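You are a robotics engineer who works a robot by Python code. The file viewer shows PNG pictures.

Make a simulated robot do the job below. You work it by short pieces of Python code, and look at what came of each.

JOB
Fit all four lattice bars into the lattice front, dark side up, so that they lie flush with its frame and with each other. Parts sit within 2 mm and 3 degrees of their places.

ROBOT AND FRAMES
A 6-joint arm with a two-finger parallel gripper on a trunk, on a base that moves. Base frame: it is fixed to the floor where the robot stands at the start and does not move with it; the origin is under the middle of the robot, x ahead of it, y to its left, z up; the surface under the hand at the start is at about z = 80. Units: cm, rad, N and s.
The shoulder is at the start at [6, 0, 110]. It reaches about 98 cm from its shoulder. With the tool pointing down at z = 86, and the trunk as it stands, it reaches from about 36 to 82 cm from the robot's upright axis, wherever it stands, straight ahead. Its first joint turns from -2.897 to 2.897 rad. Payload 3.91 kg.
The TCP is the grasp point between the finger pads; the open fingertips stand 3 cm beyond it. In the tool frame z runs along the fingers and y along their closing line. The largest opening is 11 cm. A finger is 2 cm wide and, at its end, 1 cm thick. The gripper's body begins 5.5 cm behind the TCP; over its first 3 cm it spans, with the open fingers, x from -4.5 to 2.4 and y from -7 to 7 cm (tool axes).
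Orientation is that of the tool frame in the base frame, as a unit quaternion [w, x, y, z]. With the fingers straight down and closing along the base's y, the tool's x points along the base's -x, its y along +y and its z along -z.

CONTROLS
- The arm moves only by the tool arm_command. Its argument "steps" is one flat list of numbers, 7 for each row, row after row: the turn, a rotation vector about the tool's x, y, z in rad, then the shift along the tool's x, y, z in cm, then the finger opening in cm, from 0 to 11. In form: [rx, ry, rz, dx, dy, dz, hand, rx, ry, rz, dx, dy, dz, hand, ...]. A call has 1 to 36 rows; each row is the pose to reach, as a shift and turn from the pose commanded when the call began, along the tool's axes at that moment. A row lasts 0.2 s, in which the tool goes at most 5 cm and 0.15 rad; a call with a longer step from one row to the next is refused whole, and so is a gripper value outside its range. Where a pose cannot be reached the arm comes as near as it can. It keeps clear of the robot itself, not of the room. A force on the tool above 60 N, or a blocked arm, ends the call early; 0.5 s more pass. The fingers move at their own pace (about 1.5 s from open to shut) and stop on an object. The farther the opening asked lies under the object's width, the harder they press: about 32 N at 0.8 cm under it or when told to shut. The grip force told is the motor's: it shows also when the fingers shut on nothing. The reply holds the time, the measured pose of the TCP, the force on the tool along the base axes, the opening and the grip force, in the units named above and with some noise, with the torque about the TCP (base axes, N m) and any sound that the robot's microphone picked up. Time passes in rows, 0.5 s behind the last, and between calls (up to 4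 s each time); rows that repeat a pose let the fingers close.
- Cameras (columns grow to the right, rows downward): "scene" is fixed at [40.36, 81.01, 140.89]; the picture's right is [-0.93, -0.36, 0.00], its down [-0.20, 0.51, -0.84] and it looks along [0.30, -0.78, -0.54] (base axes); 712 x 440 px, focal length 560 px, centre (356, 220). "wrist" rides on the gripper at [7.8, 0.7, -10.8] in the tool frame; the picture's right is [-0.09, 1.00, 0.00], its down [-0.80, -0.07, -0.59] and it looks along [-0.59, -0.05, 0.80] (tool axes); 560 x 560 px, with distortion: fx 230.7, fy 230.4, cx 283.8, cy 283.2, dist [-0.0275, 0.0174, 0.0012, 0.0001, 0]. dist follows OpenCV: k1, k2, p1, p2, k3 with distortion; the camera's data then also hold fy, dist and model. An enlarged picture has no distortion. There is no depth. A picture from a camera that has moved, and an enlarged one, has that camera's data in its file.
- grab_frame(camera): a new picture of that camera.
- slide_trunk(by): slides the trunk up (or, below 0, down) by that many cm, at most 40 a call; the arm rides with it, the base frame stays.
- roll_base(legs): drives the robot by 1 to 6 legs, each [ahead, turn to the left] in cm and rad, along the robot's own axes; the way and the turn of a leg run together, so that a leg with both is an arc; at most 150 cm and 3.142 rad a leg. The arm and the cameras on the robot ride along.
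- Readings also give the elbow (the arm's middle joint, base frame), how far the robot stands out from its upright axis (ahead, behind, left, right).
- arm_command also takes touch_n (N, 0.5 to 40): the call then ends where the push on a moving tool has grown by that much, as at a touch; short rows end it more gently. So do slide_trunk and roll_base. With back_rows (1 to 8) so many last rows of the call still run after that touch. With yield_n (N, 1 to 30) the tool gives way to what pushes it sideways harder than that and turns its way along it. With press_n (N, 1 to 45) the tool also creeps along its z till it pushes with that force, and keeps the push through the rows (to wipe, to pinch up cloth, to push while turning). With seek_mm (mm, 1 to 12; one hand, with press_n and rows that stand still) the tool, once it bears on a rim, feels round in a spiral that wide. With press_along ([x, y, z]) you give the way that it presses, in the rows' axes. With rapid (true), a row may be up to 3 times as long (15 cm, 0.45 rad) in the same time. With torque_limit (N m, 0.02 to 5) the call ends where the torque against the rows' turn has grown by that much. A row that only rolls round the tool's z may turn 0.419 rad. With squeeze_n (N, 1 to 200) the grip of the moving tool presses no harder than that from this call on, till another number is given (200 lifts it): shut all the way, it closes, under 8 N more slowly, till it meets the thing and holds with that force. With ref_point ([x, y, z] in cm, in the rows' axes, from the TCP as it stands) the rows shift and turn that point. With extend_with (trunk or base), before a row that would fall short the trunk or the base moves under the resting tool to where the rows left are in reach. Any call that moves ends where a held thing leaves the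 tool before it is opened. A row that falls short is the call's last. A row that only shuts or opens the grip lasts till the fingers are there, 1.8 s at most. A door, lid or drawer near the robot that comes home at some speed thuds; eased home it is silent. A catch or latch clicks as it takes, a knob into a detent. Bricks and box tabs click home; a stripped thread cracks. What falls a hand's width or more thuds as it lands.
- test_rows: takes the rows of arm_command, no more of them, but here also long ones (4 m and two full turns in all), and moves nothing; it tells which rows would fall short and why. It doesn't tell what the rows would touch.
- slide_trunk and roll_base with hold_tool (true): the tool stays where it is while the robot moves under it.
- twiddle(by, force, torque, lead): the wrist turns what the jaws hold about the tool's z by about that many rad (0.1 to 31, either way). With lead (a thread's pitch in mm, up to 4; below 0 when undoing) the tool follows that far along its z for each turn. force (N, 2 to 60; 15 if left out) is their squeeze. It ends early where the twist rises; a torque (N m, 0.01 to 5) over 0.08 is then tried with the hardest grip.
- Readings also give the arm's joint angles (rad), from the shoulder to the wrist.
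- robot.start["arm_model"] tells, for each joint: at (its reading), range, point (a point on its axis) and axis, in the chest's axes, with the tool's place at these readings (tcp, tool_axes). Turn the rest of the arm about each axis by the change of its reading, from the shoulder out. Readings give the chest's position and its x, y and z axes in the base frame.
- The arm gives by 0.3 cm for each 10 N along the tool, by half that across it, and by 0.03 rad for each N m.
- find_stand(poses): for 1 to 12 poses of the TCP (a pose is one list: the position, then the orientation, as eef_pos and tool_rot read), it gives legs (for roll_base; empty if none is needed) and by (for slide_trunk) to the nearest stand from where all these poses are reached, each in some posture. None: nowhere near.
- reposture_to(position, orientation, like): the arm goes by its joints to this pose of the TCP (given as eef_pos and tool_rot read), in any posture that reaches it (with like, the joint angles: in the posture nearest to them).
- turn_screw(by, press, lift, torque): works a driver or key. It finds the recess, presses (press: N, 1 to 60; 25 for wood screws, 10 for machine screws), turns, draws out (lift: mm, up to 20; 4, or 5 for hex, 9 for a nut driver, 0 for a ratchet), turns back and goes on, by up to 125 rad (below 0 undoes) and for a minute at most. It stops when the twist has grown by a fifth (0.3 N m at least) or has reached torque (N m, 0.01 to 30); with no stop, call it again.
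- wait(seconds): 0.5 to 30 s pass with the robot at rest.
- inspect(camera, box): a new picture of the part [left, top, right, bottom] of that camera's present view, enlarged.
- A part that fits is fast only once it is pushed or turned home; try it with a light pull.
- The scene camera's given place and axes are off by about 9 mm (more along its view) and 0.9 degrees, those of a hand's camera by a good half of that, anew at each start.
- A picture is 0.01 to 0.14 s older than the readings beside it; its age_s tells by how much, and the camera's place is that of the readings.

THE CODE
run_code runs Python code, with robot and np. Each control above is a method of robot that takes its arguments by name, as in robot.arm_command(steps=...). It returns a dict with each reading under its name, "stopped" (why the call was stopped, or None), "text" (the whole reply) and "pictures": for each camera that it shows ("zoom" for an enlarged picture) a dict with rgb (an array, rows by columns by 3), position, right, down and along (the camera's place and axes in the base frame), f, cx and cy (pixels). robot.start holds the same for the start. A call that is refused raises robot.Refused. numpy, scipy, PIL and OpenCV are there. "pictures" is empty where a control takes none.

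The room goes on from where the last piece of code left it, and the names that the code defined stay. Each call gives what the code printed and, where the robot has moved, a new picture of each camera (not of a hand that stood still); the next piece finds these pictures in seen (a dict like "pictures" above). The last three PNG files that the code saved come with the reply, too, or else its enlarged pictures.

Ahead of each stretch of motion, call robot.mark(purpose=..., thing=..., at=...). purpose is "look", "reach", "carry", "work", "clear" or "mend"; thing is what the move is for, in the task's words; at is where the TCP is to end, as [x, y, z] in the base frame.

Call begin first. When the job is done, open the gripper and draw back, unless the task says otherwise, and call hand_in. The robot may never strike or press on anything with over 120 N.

Request:
begin()

```text
The code runs in /workdir/runs/start0.
clock: 0.0
eef_pos: [49.65, 2.0, 115.01]
tool_rot: [0.0, -0.001, 1.0, 0.0]
wrist_force: [-0.6, -0.3, 0.0]
wrist_torque: [-0.01, 0.01, 0.01]
gripper_width: 11.01
grasp_force: 0.1
joint angles: [-0.051, 0.131, 0.0, 1.916, 0.0, 1.094, 0.051]
elbow: [15.09, 0.11, 149.48]
trunk travel left (down, up): [-52.5, 8.5]
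robot x, y, heading: [0.22, -0.12, -0.004]
stands out: [54.0, 26.0, 26.3, 26.3]
chest position: [0.12, 0.02, 109.9]
chest axes: [[1.0, 0.0, -0.0001], [0.0, 1.0, 0.0], [0.0001, 0.0, 1.0]]
at 0 s; pictures: scene, wrist
```

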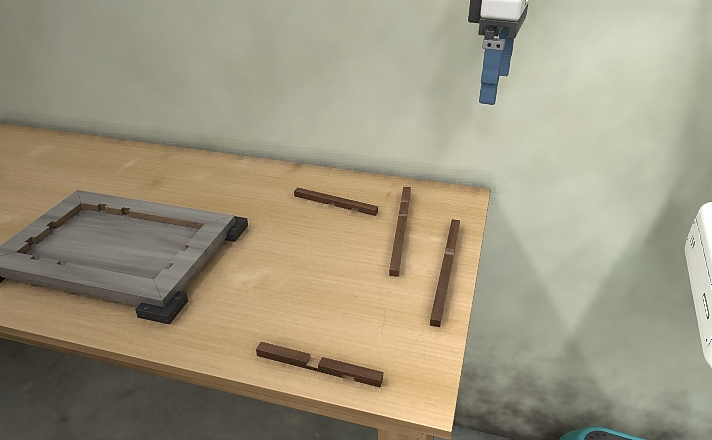

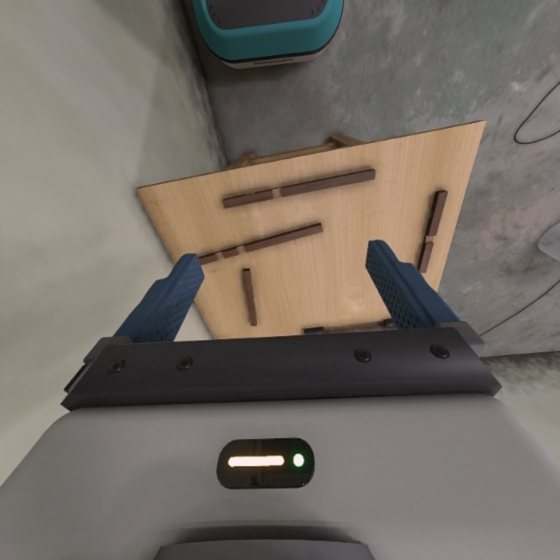

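```python
import numpy as np, cv2
from PIL import Image
print(robot.start.keys())
for k,v in robot.start.items():
    if k not in('pictures',): print(k, v)
for c,p in robot.start['pictures'].items():
    print(c,{k:v for k,v in p.items() if k!='rgb'})
z1=robot.inspect(camera='scene',box=[0,170,260,340])
z2=robot.inspect(camera='scene',box=[280,170,480,340])
z3=robot.inspect(camera='scene',box=[245,320,395,410])
for z in (z1,z2,z3):
    print(z['text']); print({k:(v if k!='rgb' else v.shape) for k,v in z['pictures']['zoom'].items()})
```

```text
dict_keys(['stopped', 'text', 'clock', 'eef_pos', 'tool_rot', 'wrist_force', 'wrist_torque', 'gripper_width', 'grasp_force', 'joint angles', 'elbow', 'trunk travel left (down, up)', 'robot x, y, heading', 'stands out', 'chest position', 'chest axes', 'pictures', 'arm_model'])
stopped None
text clock: 0.0
eef_pos: [49.65, 2.0, 115.01]
tool_rot: [0.0, -0.001, 1.0, 0.0]
wrist_force: [-0.6, -0.3, 0.0]
wrist_torque: [-0.01, 0.01, 0.01]
gripper_width: 11.01
grasp_force: 0.1
joint angles: [-0.051, 0.131, 0.0, 1.916, 0.0, 1.094, 0.051]
elbow: [15.09, 0.11, 149.48]
trunk travel left (down, up): [-52.5, 8.5]
robot x, y, heading: [0.22, -0.12, -0.004]
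stands out: [54.0, 26.0, 26.3, 26.3]
chest position: [0.12, 0.02, 109.9]
chest axes: [[1.0, 0.0, -0.0001], [0.0, 1.0, 0.0], [0.0001, 0.0, 1.0]]
clock 0.0
eef_pos [49.65, 2.0, 115.01]
tool_rot [0.0, -0.001, 1.0, 0.0]
wrist_force [-0.6, -0.3, 0.0]
wrist_torque [-0.01, 0.01, 0.01]
gripper_width 11.01
grasp_force 0.1
joint angles [-0.051, 0.131, 0.0, 1.916, 0.0, 1.094, 0.051]
elbow [15.09, 0.11, 149.48]
trunk travel left (down, up) [-52.5, 8.5]
robot x, y, heading [0.22, -0.12, -0.004]
stands out [54.0, 26.0, 26.3, 26.3]
chest position [0.12, 0.02, 109.9]
chest axes [[1.0, 0.0, -0.0001], [0.0, 1.0, 0.0], [0.0001, 0.0, 1.0]]
arm_model {'at': [-0.04992, 0.13107, 0.0, 1.91655, 0.0, 1.0938, 0.04974], 'range': [[-2.86234, 2.86234], [-1.46608, 2.05949], [0.0, 0.0], [0.03491, 2.56563], [-2.86234, 2.86234], [-2.00713, 2.00713], [-3.00197, 3.00197]], 'point': [[5.99, 0.0, -15.98], [5.99, 0.0, 0.02], [7.56, 0.07, 11.91], [14.95, 0.44, 39.18], [27.19, 1.05, 37.1], [49.52, 2.17, 25.55], [49.52, 2.17, 18.55]], 'axis': [[0.0001, 0.0, -1.0], [-0.0498, 0.9988, 0.0], [0.0, 0.0, 0.0], [-0.0498, 0.9988, 0.0], [0.8873, 0.0443, -0.459], [-0.0499, 0.9988, 0.0], [0.0002, 0.0, -1.0]], 'slides': [False, False, False, False, False, False, False], 'tcp': [49.52, 2.17, 5.05], 'tool_axes': [[-1.0, -0.0001, -0.0002], [-0.0001, 1.0, 0.0], [0.0002, 0.0, -1.0]]}
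scene {'position': array([ 40.36,  81.01, 140.89]), 'right': array([-0.9333, -0.3592,  0.    ]), 'down': array([-0.195 ,  0.5067, -0.8398]), 'along': array([ 0.3017, -0.7837, -0.5429]), 'f': 559.7, 'cx': 356.0, 'cy': 220.0, 'age_s': 0.022}
wrist {'position': array([ 41.82,   2.79, 125.87]), 'right': array([ 8.740e-02,  9.961e-01, -7.000e-04]), 'down': array([ 0.8011, -0.0698,  0.5945]), 'along': array([ 0.5922, -0.0525, -0.8041]), 'f': 230.7, 'cx': 283.8, 'cy': 283.2, 'fy': 230.4, 'dist': array([-0.0275,  0.0174,  0.0012,  0.0001,  0.    ]), 'model': 'radial', 'age_s': 0.041}
2.59 times; it has an f, cx and cy of its own
{'position': array([ 40.36,  81.01, 140.89]), 'right': array([-0.9333, -0.3592,  0.    ]), 'down': array([-0.195 ,  0.5067, -0.8398]), 'along': array([ 0.3017, -0.7837, -0.5429]), 'f': 1448.6, 'cx': 921.4, 'cy': 129.4, 'age_s': 0.022, 'rgb': (440, 712, 3)}
2.59 times; it has an f, cx and cy of its own
{'position': array([ 40.36,  81.01, 140.89]), 'right': array([-0.9333, -0.3592,  0.    ]), 'down': array([-0.195 ,  0.5067, -0.8398]), 'along': array([ 0.3017, -0.7837, -0.5429]), 'f': 1448.6, 'cx': 293.9, 'cy': 129.4, 'age_s': 0.022, 'rgb': (440, 712, 3)}
4.75 times; it has an f, cx and cy of its own
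{'position': array([ 40.36,  81.01, 140.89]), 'right': array([-0.9333, -0.3592,  0.    ]), 'down': array([-0.195 ,  0.5067, -0.8398]), 'along': array([ 0.3017, -0.7837, -0.5429]), 'f': 2656.6, 'cx': 526.9, 'cy': -468.3, 'age_s': 0.022, 'rgb': (440, 712, 3)}
at 0 s; pictures: 002_zoom.png, 003_zoom.png, 004_zoom.png
```

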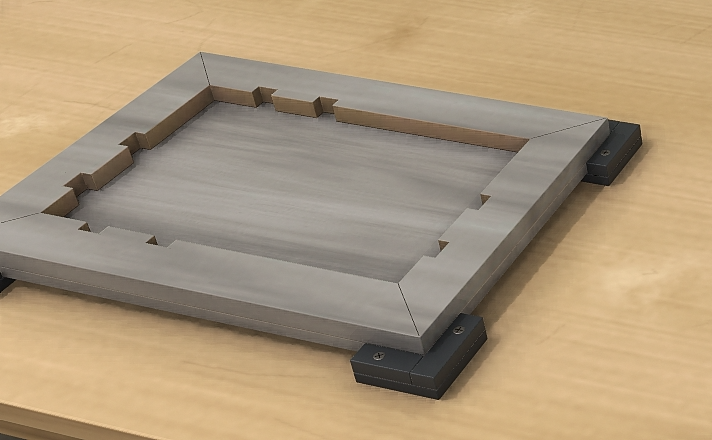

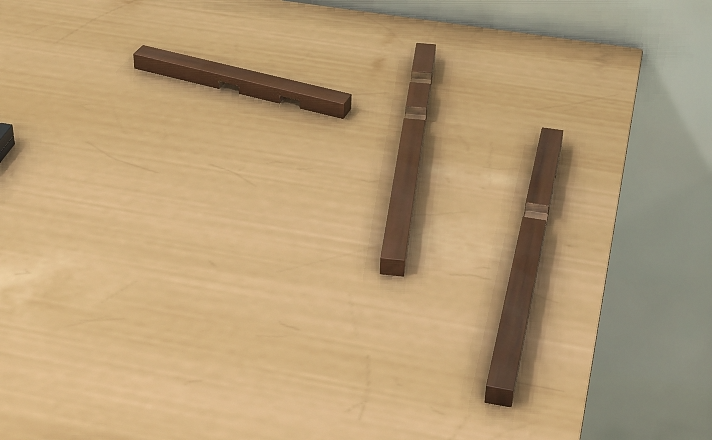

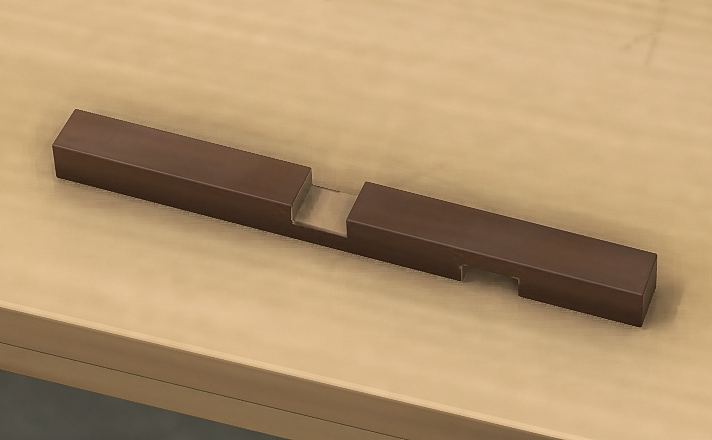

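```python
def zoom(cam,box,name=None,up=2):
    z=robot.inspect(camera=cam,box=box)['pictures']['zoom']
    if name:
        im=Image.fromarray(z['rgb']); im=im.resize((im.width*up,im.height*up),Image.BICUBIC); im.save(name)
    return z
Z={}
Z['C']=zoom('scene',[280,165,398,238],'zC.png')
Z['AB1']=zoom('scene',[370,180,500,262],'zAB1.png')
Z['AB2']=zoom('scene',[365,250,495,332],'zAB2.png')
```

```text
at 0 s; pictures: zC.png, zAB1.png, zAB2.png
```

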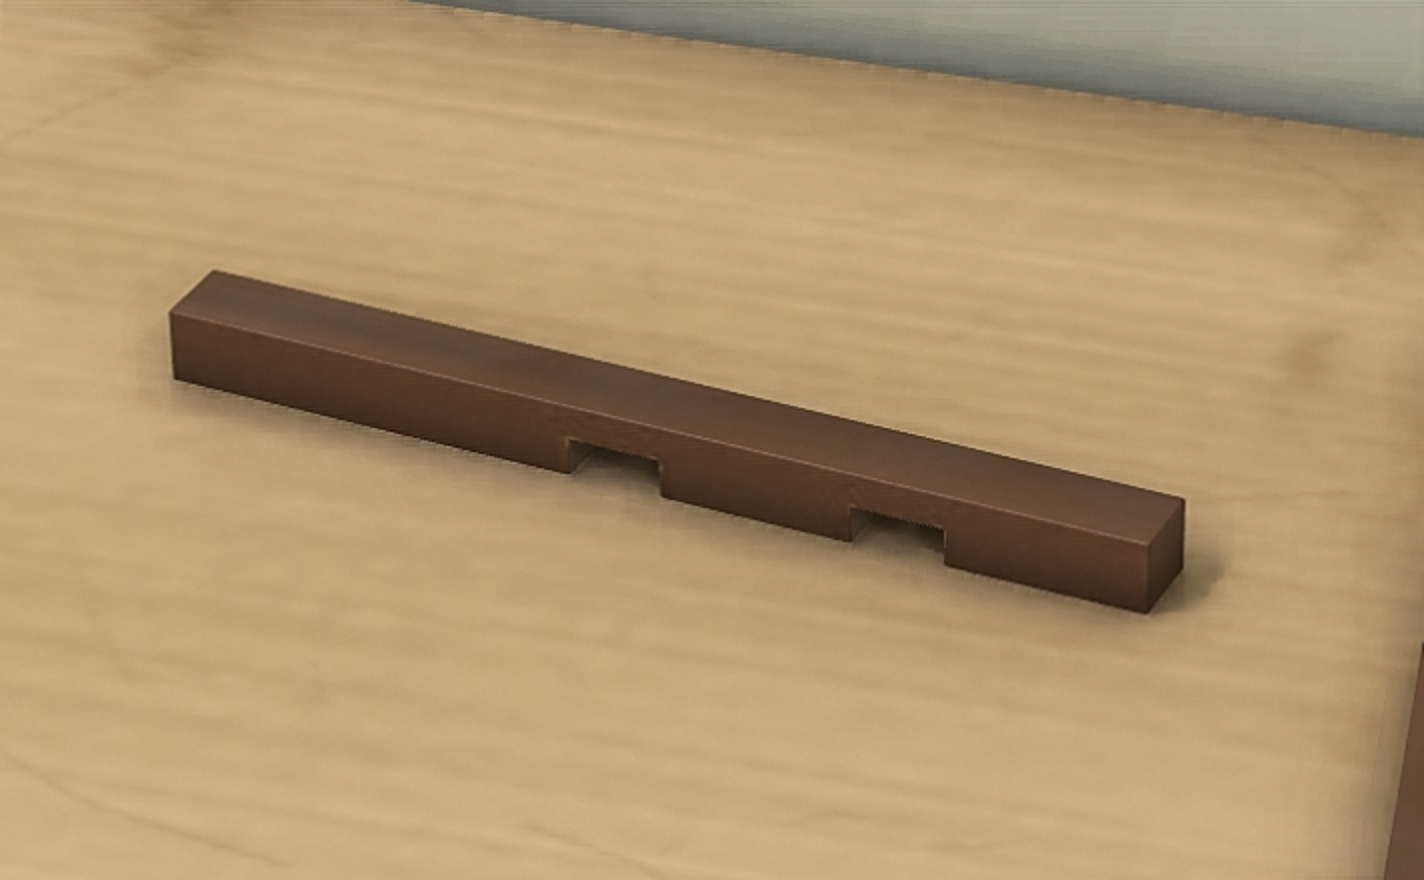

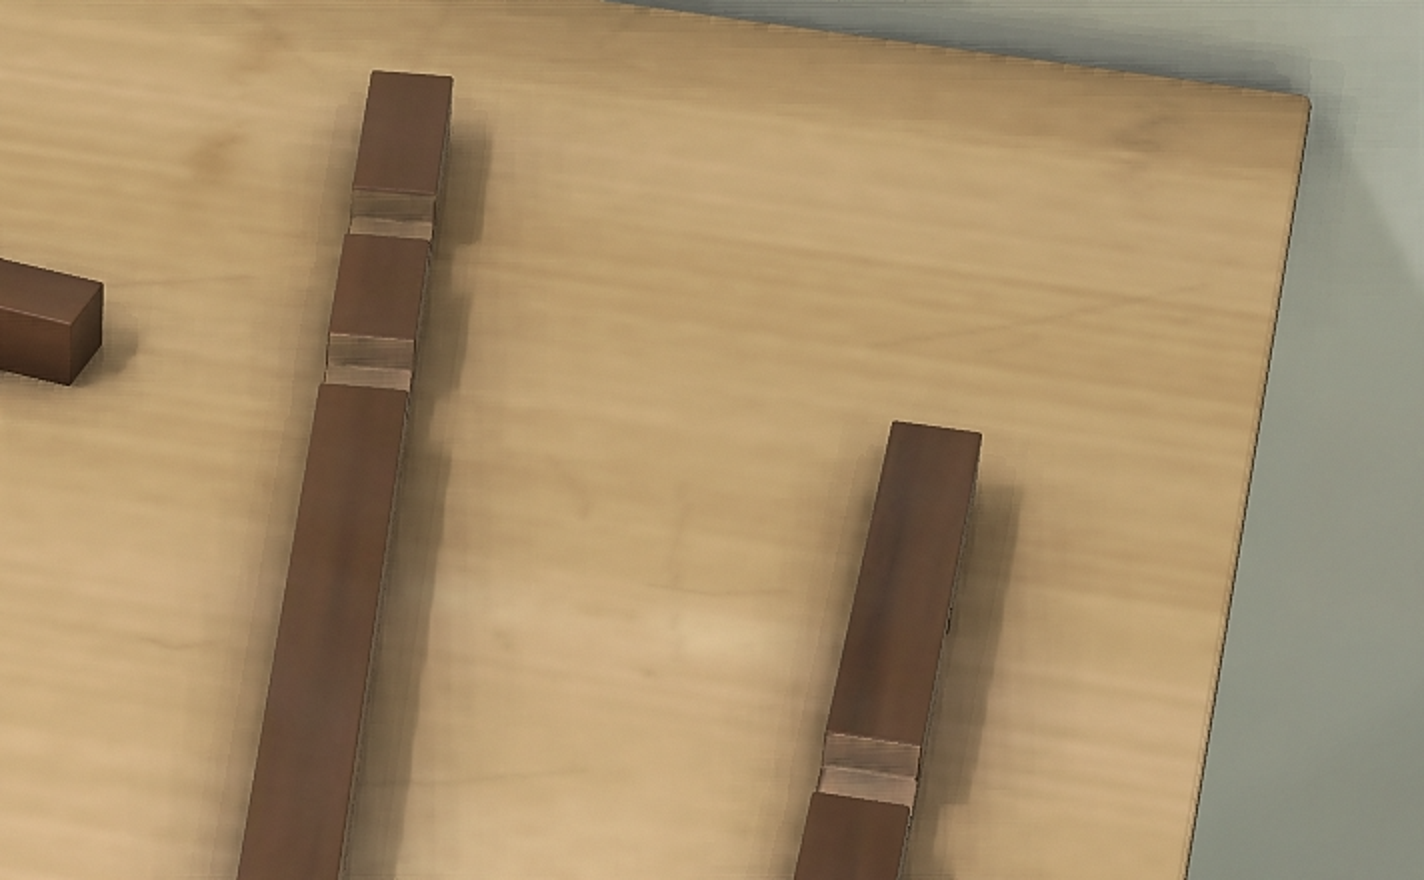

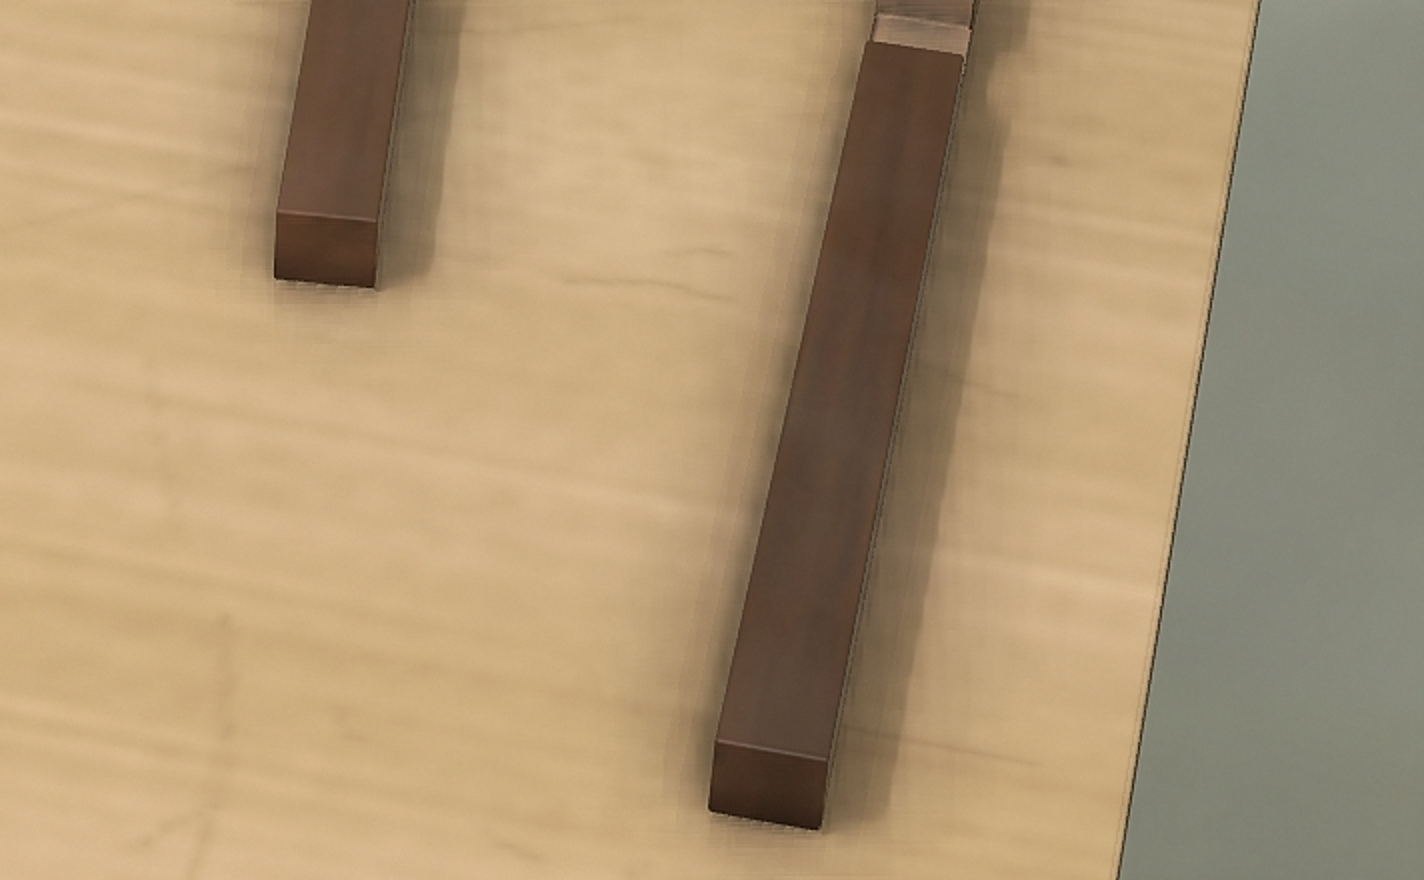

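```python
Z['F1']=zoom('scene',[50,175,168,248],'zF1.png')
Z['F2']=zoom('scene',[0,215,118,288],'zF2.png')
Z['F3']=zoom('scene',[125,205,255,325],'zF3.png')
```

```text
at 0 s; pictures: zF1.png, zF2.png, zF3.png
```

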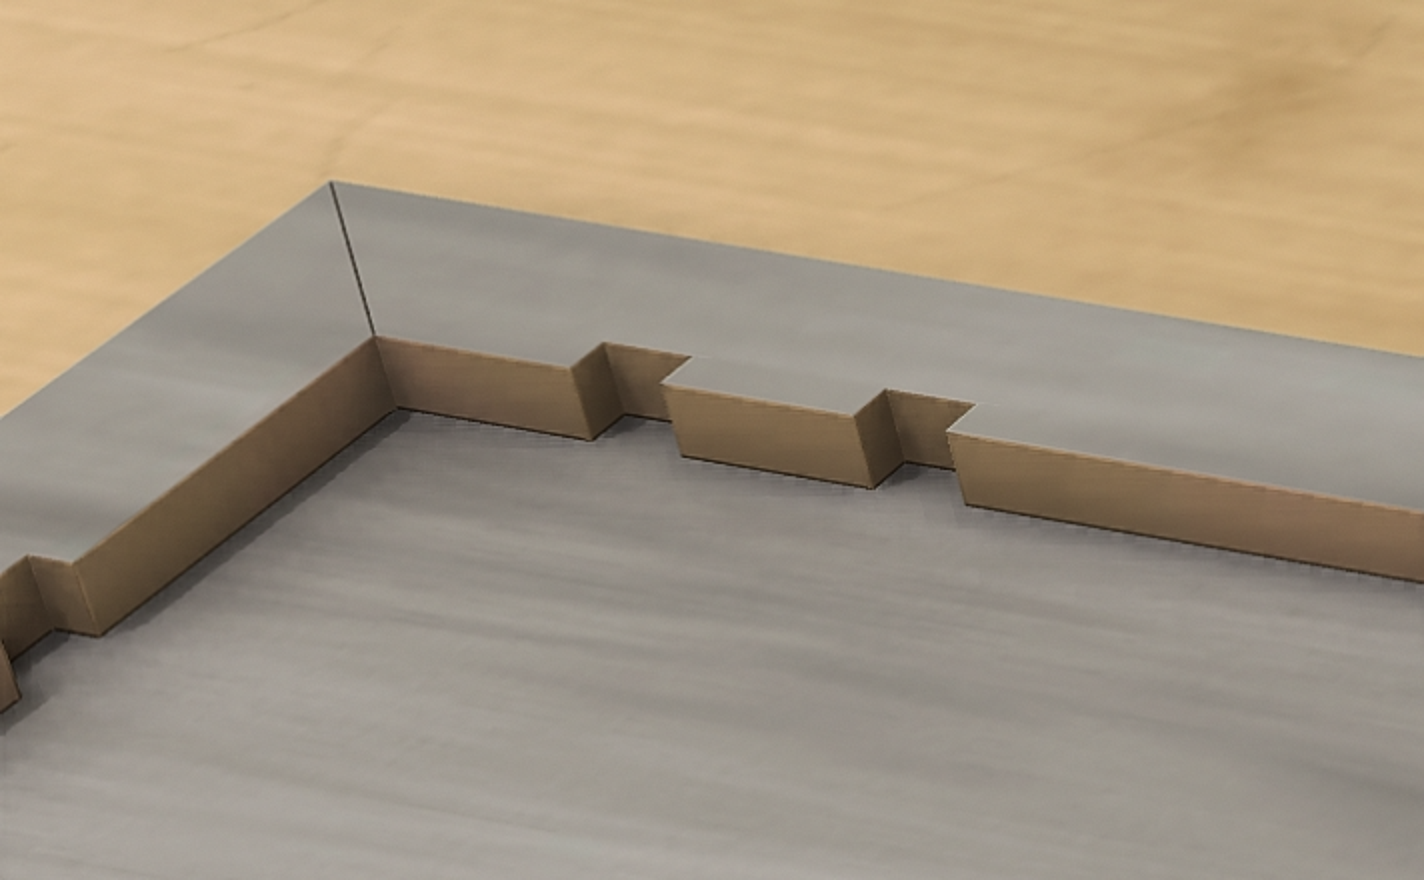

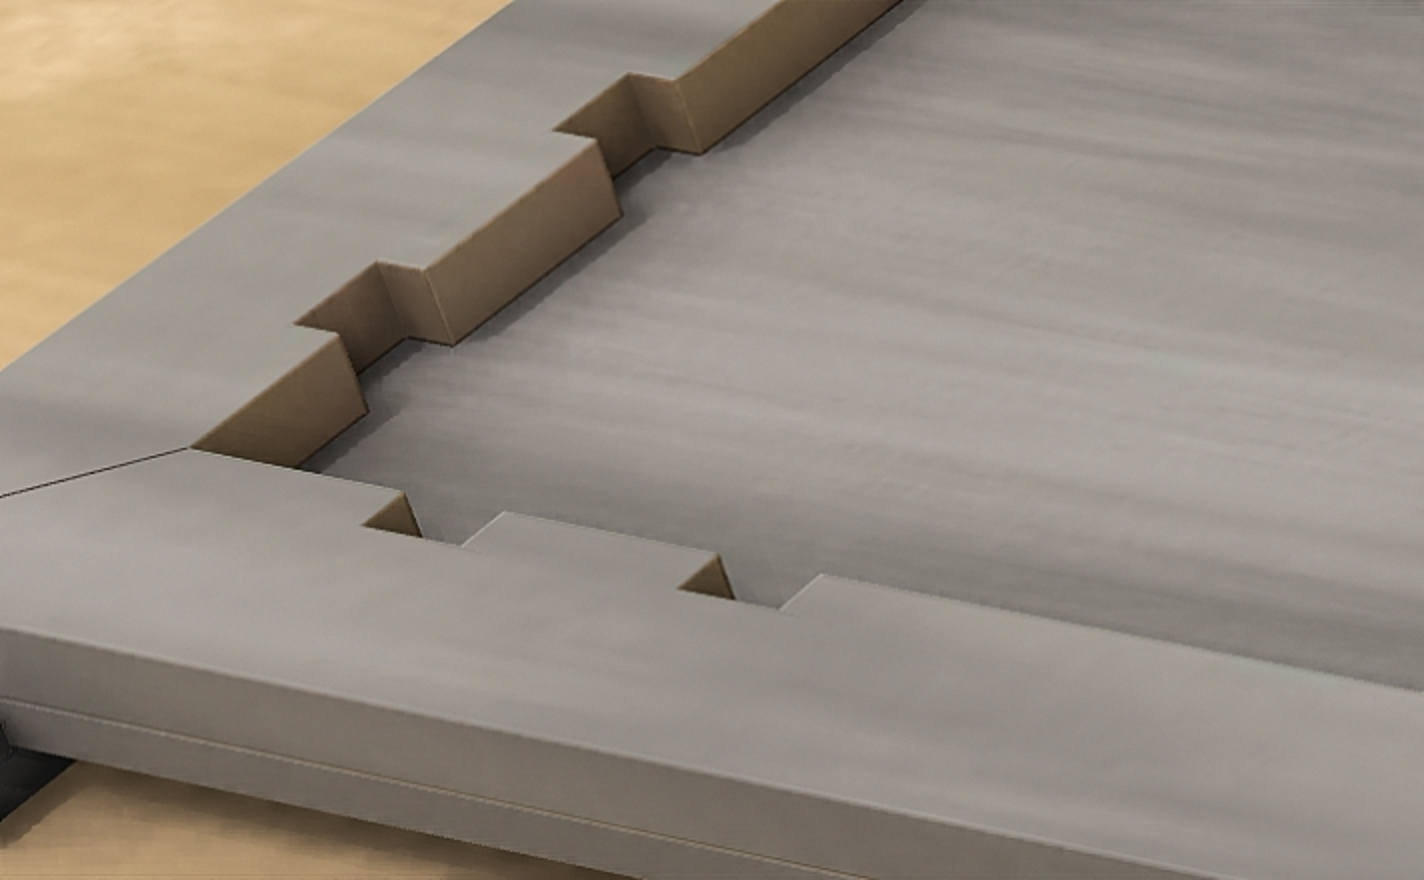

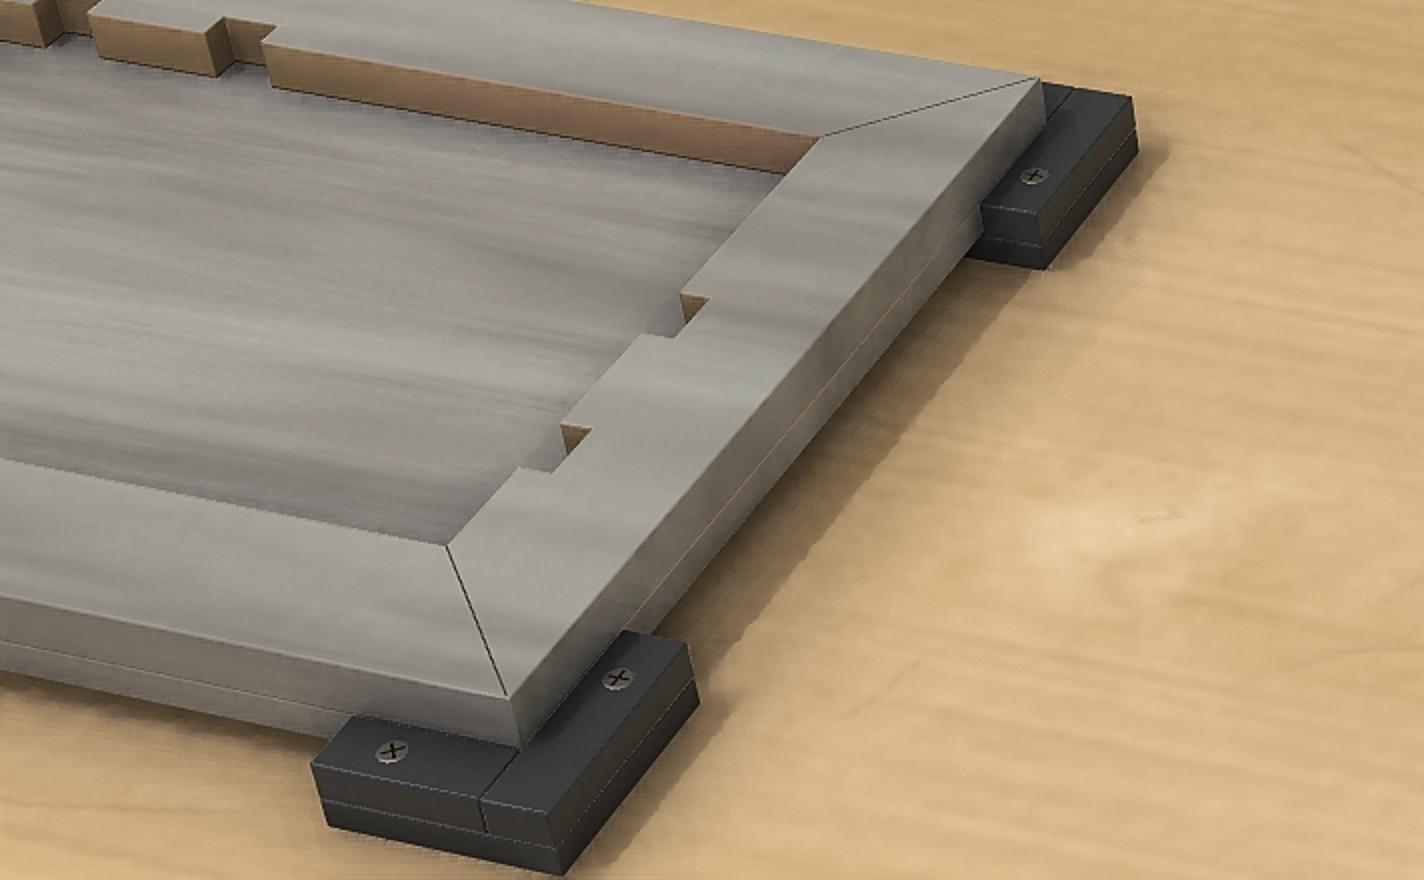

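```python
def ray(p,u,v):
    if 'dist' in p and p.get('dist') is not None:
        K=np.array([[p['f'],0,p['cx']],[0,p.get('fy',p['f']),p['cy']],[0,0,1.]])
        x,y=cv2.undistortPoints(np.array([[[u,v]]],float),K,np.array(p['dist'],float))[0,0]
    else:
        x=(u-p['cx'])/p['f']; y=(v-p['cy'])/p['f']
    d=np.array(p['along'])+x*np.array(p['right'])+y*np.array(p['down'])
    return d/np.linalg.norm(d)
def hit(p,u,v,z,up=1):
    if up!=1: u=(u+.5)/up-.5; v=(v+.5)/up-.5
    d=ray(p,u,v); o=np.array(p['position']); return o+d*(z-o[2])/d[2]
np.set_printoptions(precision=2,suppress=True,linewidth=150)
H=1.6
print('C top',[hit(Z['C'],*q,80+H,2) for q in [(213,270),(170,313),(1147,544),(1186,499)]])
print('C bot',[hit(Z['C'],*q,80,2) for q in [(174,378),(570,473),(662,496),(851,541),(946,565),(1148,613),(1184,567)]])
print('B top',[hit(Z['AB1'],*q,80+H,2) for q in [(372,71),(453,77),(353,187),(436,193),(345,234),(429,240),(330,333),(415,339),(320,384),(407,391)]],[hit(Z['AB2'],*q,80+H,2) for q in [(277,211),(377,220)]],[hit(Z['AB2'],*q,80,2) for q in [(274,279),(375,288)]])
print('A top',[hit(Z['AB1'],*q,80+H,2) for q in [(893,421),(982,433),(827,732),(920,745),(814,792),(909,806)]],[hit(Z['AB2'],*q,80+H,2) for q in [(716,740),(827,758)]],[hit(Z['AB2'],*q,80,2) for q in [(709,811),(821,830)]])
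zd=z3['pictures']['zoom']
print('D top',[hit(zd,*q,80+H) for q in [(76,109),(52,146),(312,168),(291,205),(366,182),(347,220),(657,254),(645,294)]])
print('D bot',[hit(zd,*q,80) for q in [(57,178),(461,280),(519,296),(641,327)]])
for zf in (83.5,84):
  print('F',zf)
  print([hit(Z['F1'],*q,zf,2) for q in [(331,181),(375,336),(570,367),(604,343),(692,356),(662,383),(853,414),(887,390),(977,403),(947,431)]])
  print([hit(Z['F2'],*q,zf,2) for q in [(678,81),(630,73),(552,130),(596,139),(424,270),(377,262),(293,323),(337,333),(190,447),(403,492),(361,525),(460,546),(504,512),(718,553),(678,588),(779,610),(822,574)]])
  print([hit(Z['F3'],*q,zf,2) for q in [(1038,77),(820,137),(680,293),(711,297),(672,338),(641,333),(560,424),(592,428),(552,472),(520,467),(447,545),(508,697)]])
Z['W0']=zoom('wrist',[190,140,390,340],'zW0.png')
Z['W0b']=zoom('wrist',[380,180,480,280],'zW0b.png')
```

```text
C top [array([ 89.64, -12.11,  81.6 ]), array([ 89.67, -10.46,  81.6 ]), array([71.06, -9.37, 81.6 ]), array([ 70.92, -10.96,  81.6 ])]
C bot [array([ 89.9 , -10.87,  80.  ]), array([ 82.03, -10.41,  80.  ]), array([ 80.24, -10.28,  80.  ]), array([ 76.65, -10.08,  80.  ]), array([74.85, -9.94, 80.  ]), array([71.14, -9.74, 80.  ]), array([ 71.05, -11.33,  80.  ])]
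B top [array([ 68.58, -20.58,  81.6 ]), array([ 67.  , -20.93,  81.6 ]), array([ 67.58, -16.07,  81.6 ]), array([ 66.02, -16.43,  81.6 ]), array([ 67.21, -14.32,  81.6 ]), array([ 65.64, -14.69,  81.6 ]), array([ 66.4 , -10.79,  81.6 ]), array([ 64.86, -11.16,  81.6 ]), array([66.05, -9.03, 81.6 ]), array([64.48, -9.38, 81.6 ])] [array([62.32,  8.  , 81.6 ]), array([60.76,  7.65, 81.6 ])] [array([62.4 ,  7.74, 80.  ]), array([60.81,  7.37, 80.  ])]
A top [array([ 55.92, -11.58,  81.6 ]), array([ 54.33, -11.77,  81.6 ]), array([54.78, -1.64, 81.6 ]), array([53.24, -1.84, 81.6 ]), array([54.59,  0.11, 81.6 ]), array([53.03, -0.07, 81.6 ])] [array([52.65, 17.39, 81.6 ]), array([51.08, 17.18, 81.6 ])] [array([52.7 , 17.15, 80.  ]), array([51.09, 16.95, 80.  ])]
D top [array([74.5 , 30.94, 81.6 ]), array([74.42, 32.56, 81.6 ]), array([66.7 , 30.55, 81.6 ]), array([66.65, 32.1 , 81.6 ]), array([64.96, 30.48, 81.6 ]), array([64.87, 32.04, 81.6 ]), array([55.96, 30.  , 81.6 ]), array([55.81, 31.52, 81.6 ])]
D bot [array([74.53, 32.37, 80.  ]), array([61.45, 31.63, 80.  ]), array([59.64, 31.58, 80.  ]), array([55.94, 31.38, 80.  ])]
F 83.5
[array([129.91,   8.15,  83.5 ]), array([125.4,  11.9,  83.5]), array([121.7 ,  11.53,  83.5 ]), array([121.72,  10.73,  83.5 ]), array([120.08,  10.53,  83.5 ]), array([119.94,  11.39,  83.5 ]), array([116.38,  11.04,  83.5 ]), array([116.37,  10.25,  83.5 ]), array([114.74,  10.05,  83.5 ]), array([114.61,  10.92,  83.5 ])]
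[array([124.65,  18.96,  83.5 ]), array([125.53,  19.05,  83.5 ]), array([125.38,  20.72,  83.5 ]), array([124.55,  20.67,  83.5 ]), array([124.16,  24.32,  83.5 ]), array([124.98,  24.41,  83.5 ]), array([124.85,  26.06,  83.5 ]), array([124.03,  26.02,  83.5 ]), array([123.68,  28.93,  83.5 ]), array([119.94,  28.65,  83.5 ]), array([119.86,  29.46,  83.5 ]), array([118.15,  29.33,  83.5 ]), array([118.21,  28.5 ,  83.5 ]), array([114.63,  28.15,  83.5 ]), array([114.52,  28.98,  83.5 ]), array([112.82,  28.86,  83.5 ]), array([112.89,  28.01,  83.5 ])]
[array([94.54,  5.02, 83.5 ]), array([98.22,  9.49, 83.5 ]), array([97.45, 16.54, 83.5 ]), array([96.66, 16.42, 83.5 ]), array([96.53, 18.16, 83.5 ]), array([97.34, 18.26, 83.5 ]), array([96.92, 21.91, 83.5 ]), array([96.14, 21.77, 83.5 ]), array([95.98, 23.47, 83.5 ]), array([96.77, 23.58, 83.5 ]), array([96.52, 26.48, 83.5 ]), array([92.06, 30.2 , 83.5 ])]
F 84
[array([129.13,   8.79,  84.  ]), array([124.65,  12.5 ,  84.  ]), array([120.99,  12.13,  84.  ]), array([121.01,  11.34,  84.  ]), array([119.39,  11.15,  84.  ]), array([119.25,  11.99,  84.  ]), array([115.72,  11.65,  84.  ]), array([115.71,  10.86,  84.  ]), array([114.09,  10.67,  84.  ]), array([113.97,  11.53,  84.  ])]
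[array([123.91,  19.5 ,  84.  ]), array([124.78,  19.59,  84.  ]), array([124.64,  21.25,  84.  ]), array([123.82,  21.2 ,  84.  ]), array([123.43,  24.81,  84.  ]), array([124.25,  24.9 ,  84.  ]), array([124.11,  26.54,  84.  ]), array([123.3,  26.5,  84. ]), array([122.95,  29.38,  84.  ]), array([119.24,  29.11,  84.  ]), array([119.16,  29.91,  84.  ]), array([117.47,  29.78,  84.  ]), array([117.53,  28.96,  84.  ]), array([113.98,  28.61,  84.  ]), array([113.88,  29.43,  84.  ]), array([112.19,  29.32,  84.  ]), array([112.26,  28.47,  84.  ])]
[array([94.07,  5.68, 84.  ]), array([97.72, 10.12, 84.  ]), array([96.96, 17.11, 84.  ]), array([96.17, 16.98, 84.  ]), array([96.04, 18.71, 84.  ]), array([96.84, 18.8 , 84.  ]), array([96.43, 22.43, 84.  ]), array([95.66, 22.29, 84.  ]), array([95.5 , 23.97, 84.  ]), array([96.28, 24.08, 84.  ]), array([96.03, 26.96, 84.  ]), array([91.61, 30.65, 84.  ])]
at 0 s; pictures: zW0.png, zW0b.png
```

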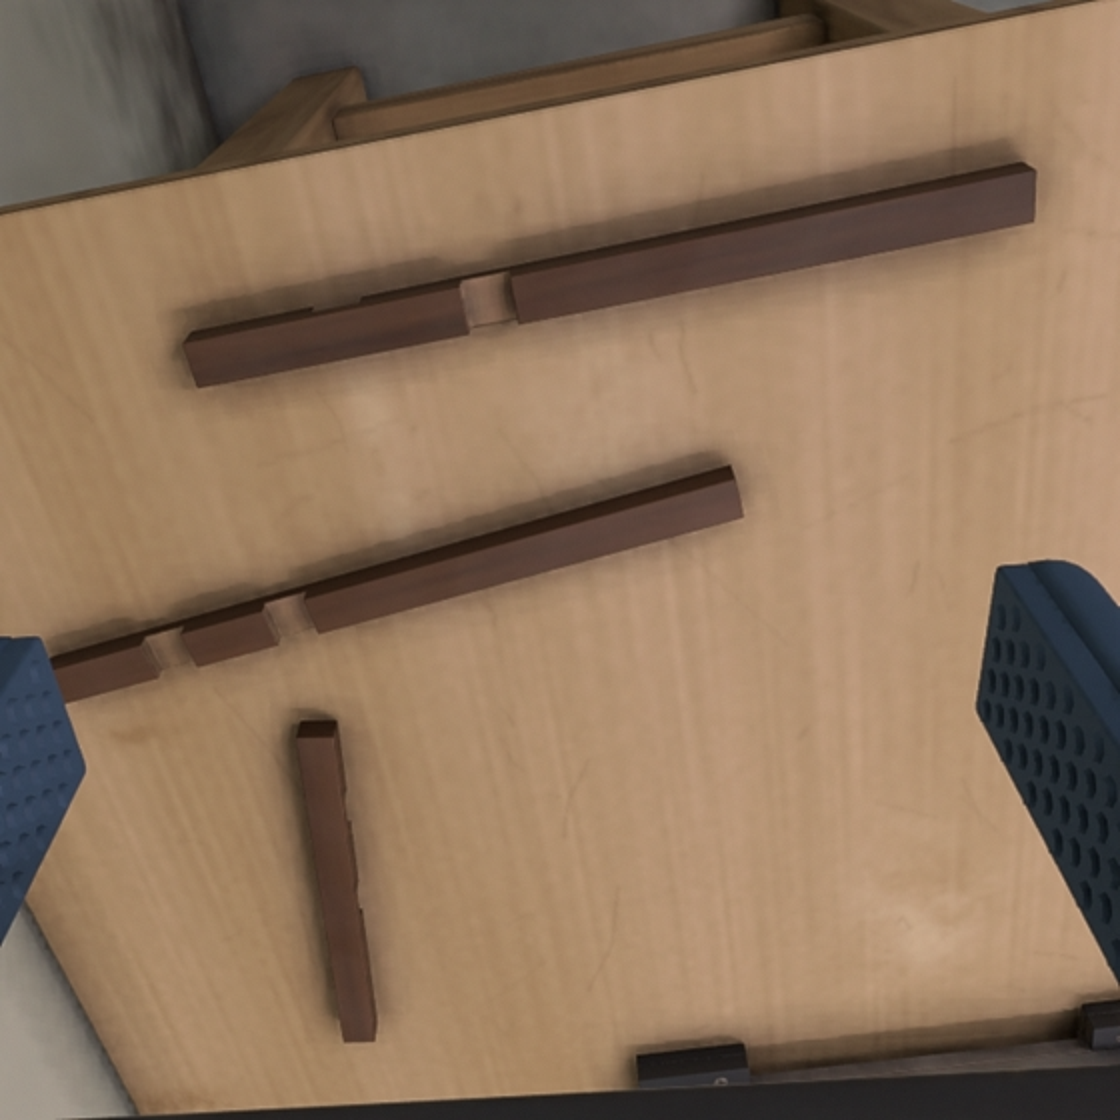

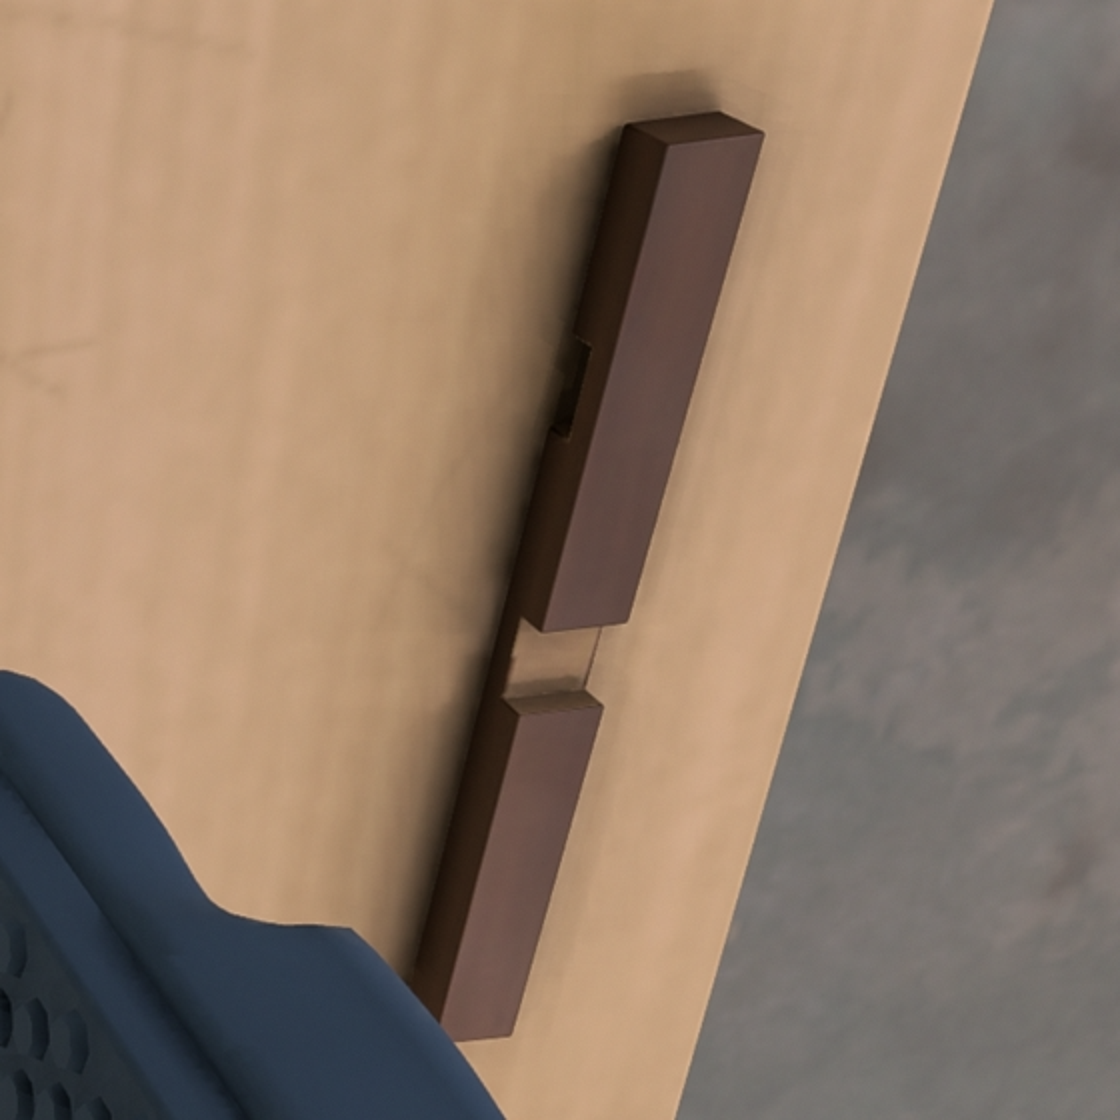

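```python
S0=robot.start['pictures']['scene']; W0=robot.start['pictures']['wrist']
print('table scene',[hit(S0,*q,80) for q in [(490,188),(451,431),(0,325),(0,122)]])
print('table wrist',[hit(W0,*q,80) for q in [(136,188),(485,121),(440,290),(215,338)]])
print('floor wrist',[hit(W0,*q,0) for q in [(538,242),(559,225),(559,260),(515,135),(559,85),(480,335),(559,282),(530,355),(559,350),(220,160),(200,60),(268,66)]])
Z['W0c']=zoom('wrist',[400,60,560,400],'zW0c.png')
Z['W0d']=zoom('wrist',[130,0,400,200],'zW0d.png')
Z['S0d']=zoom('scene',[0,280,460,440],'zS0d.png')
```

```text
table scene [array([ 51.36, -29.56,  80.  ]), array([45.3, 34.7, 80. ]), array([115.01,  41.01,  80.  ]), array([183.33, -18.04,  80.  ])]
table wrist [array([ 50.54, -26.36,  80.  ]), array([45.52, 35.41, 80.  ]), array([81.17, 39.26, 80.  ]), array([ 94.26, -22.64,  80.  ])]
floor wrist [array([116.78, 149.71,  -0.  ]), array([106.61, 154.97,  -0.  ]), array([131.13, 169.48,  -0.  ]), array([ 58.84, 108.11,   0.  ]), array([ 43.27, 115.74,   0.  ]), array([201.16, 150.67,   0.  ]), array([149.36, 180.18,   0.  ]), array([232.06, 205.07,   0.  ]), array([226.13, 224.65,  -0.  ]), array([ 56.94, -29.98,   0.  ]), array([ 21.3 , -28.98,   0.  ]), array([25.33, -2.25,  0.  ])]
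at 0 s; pictures: zW0c.png, zW0d.png, zS0d.png
```

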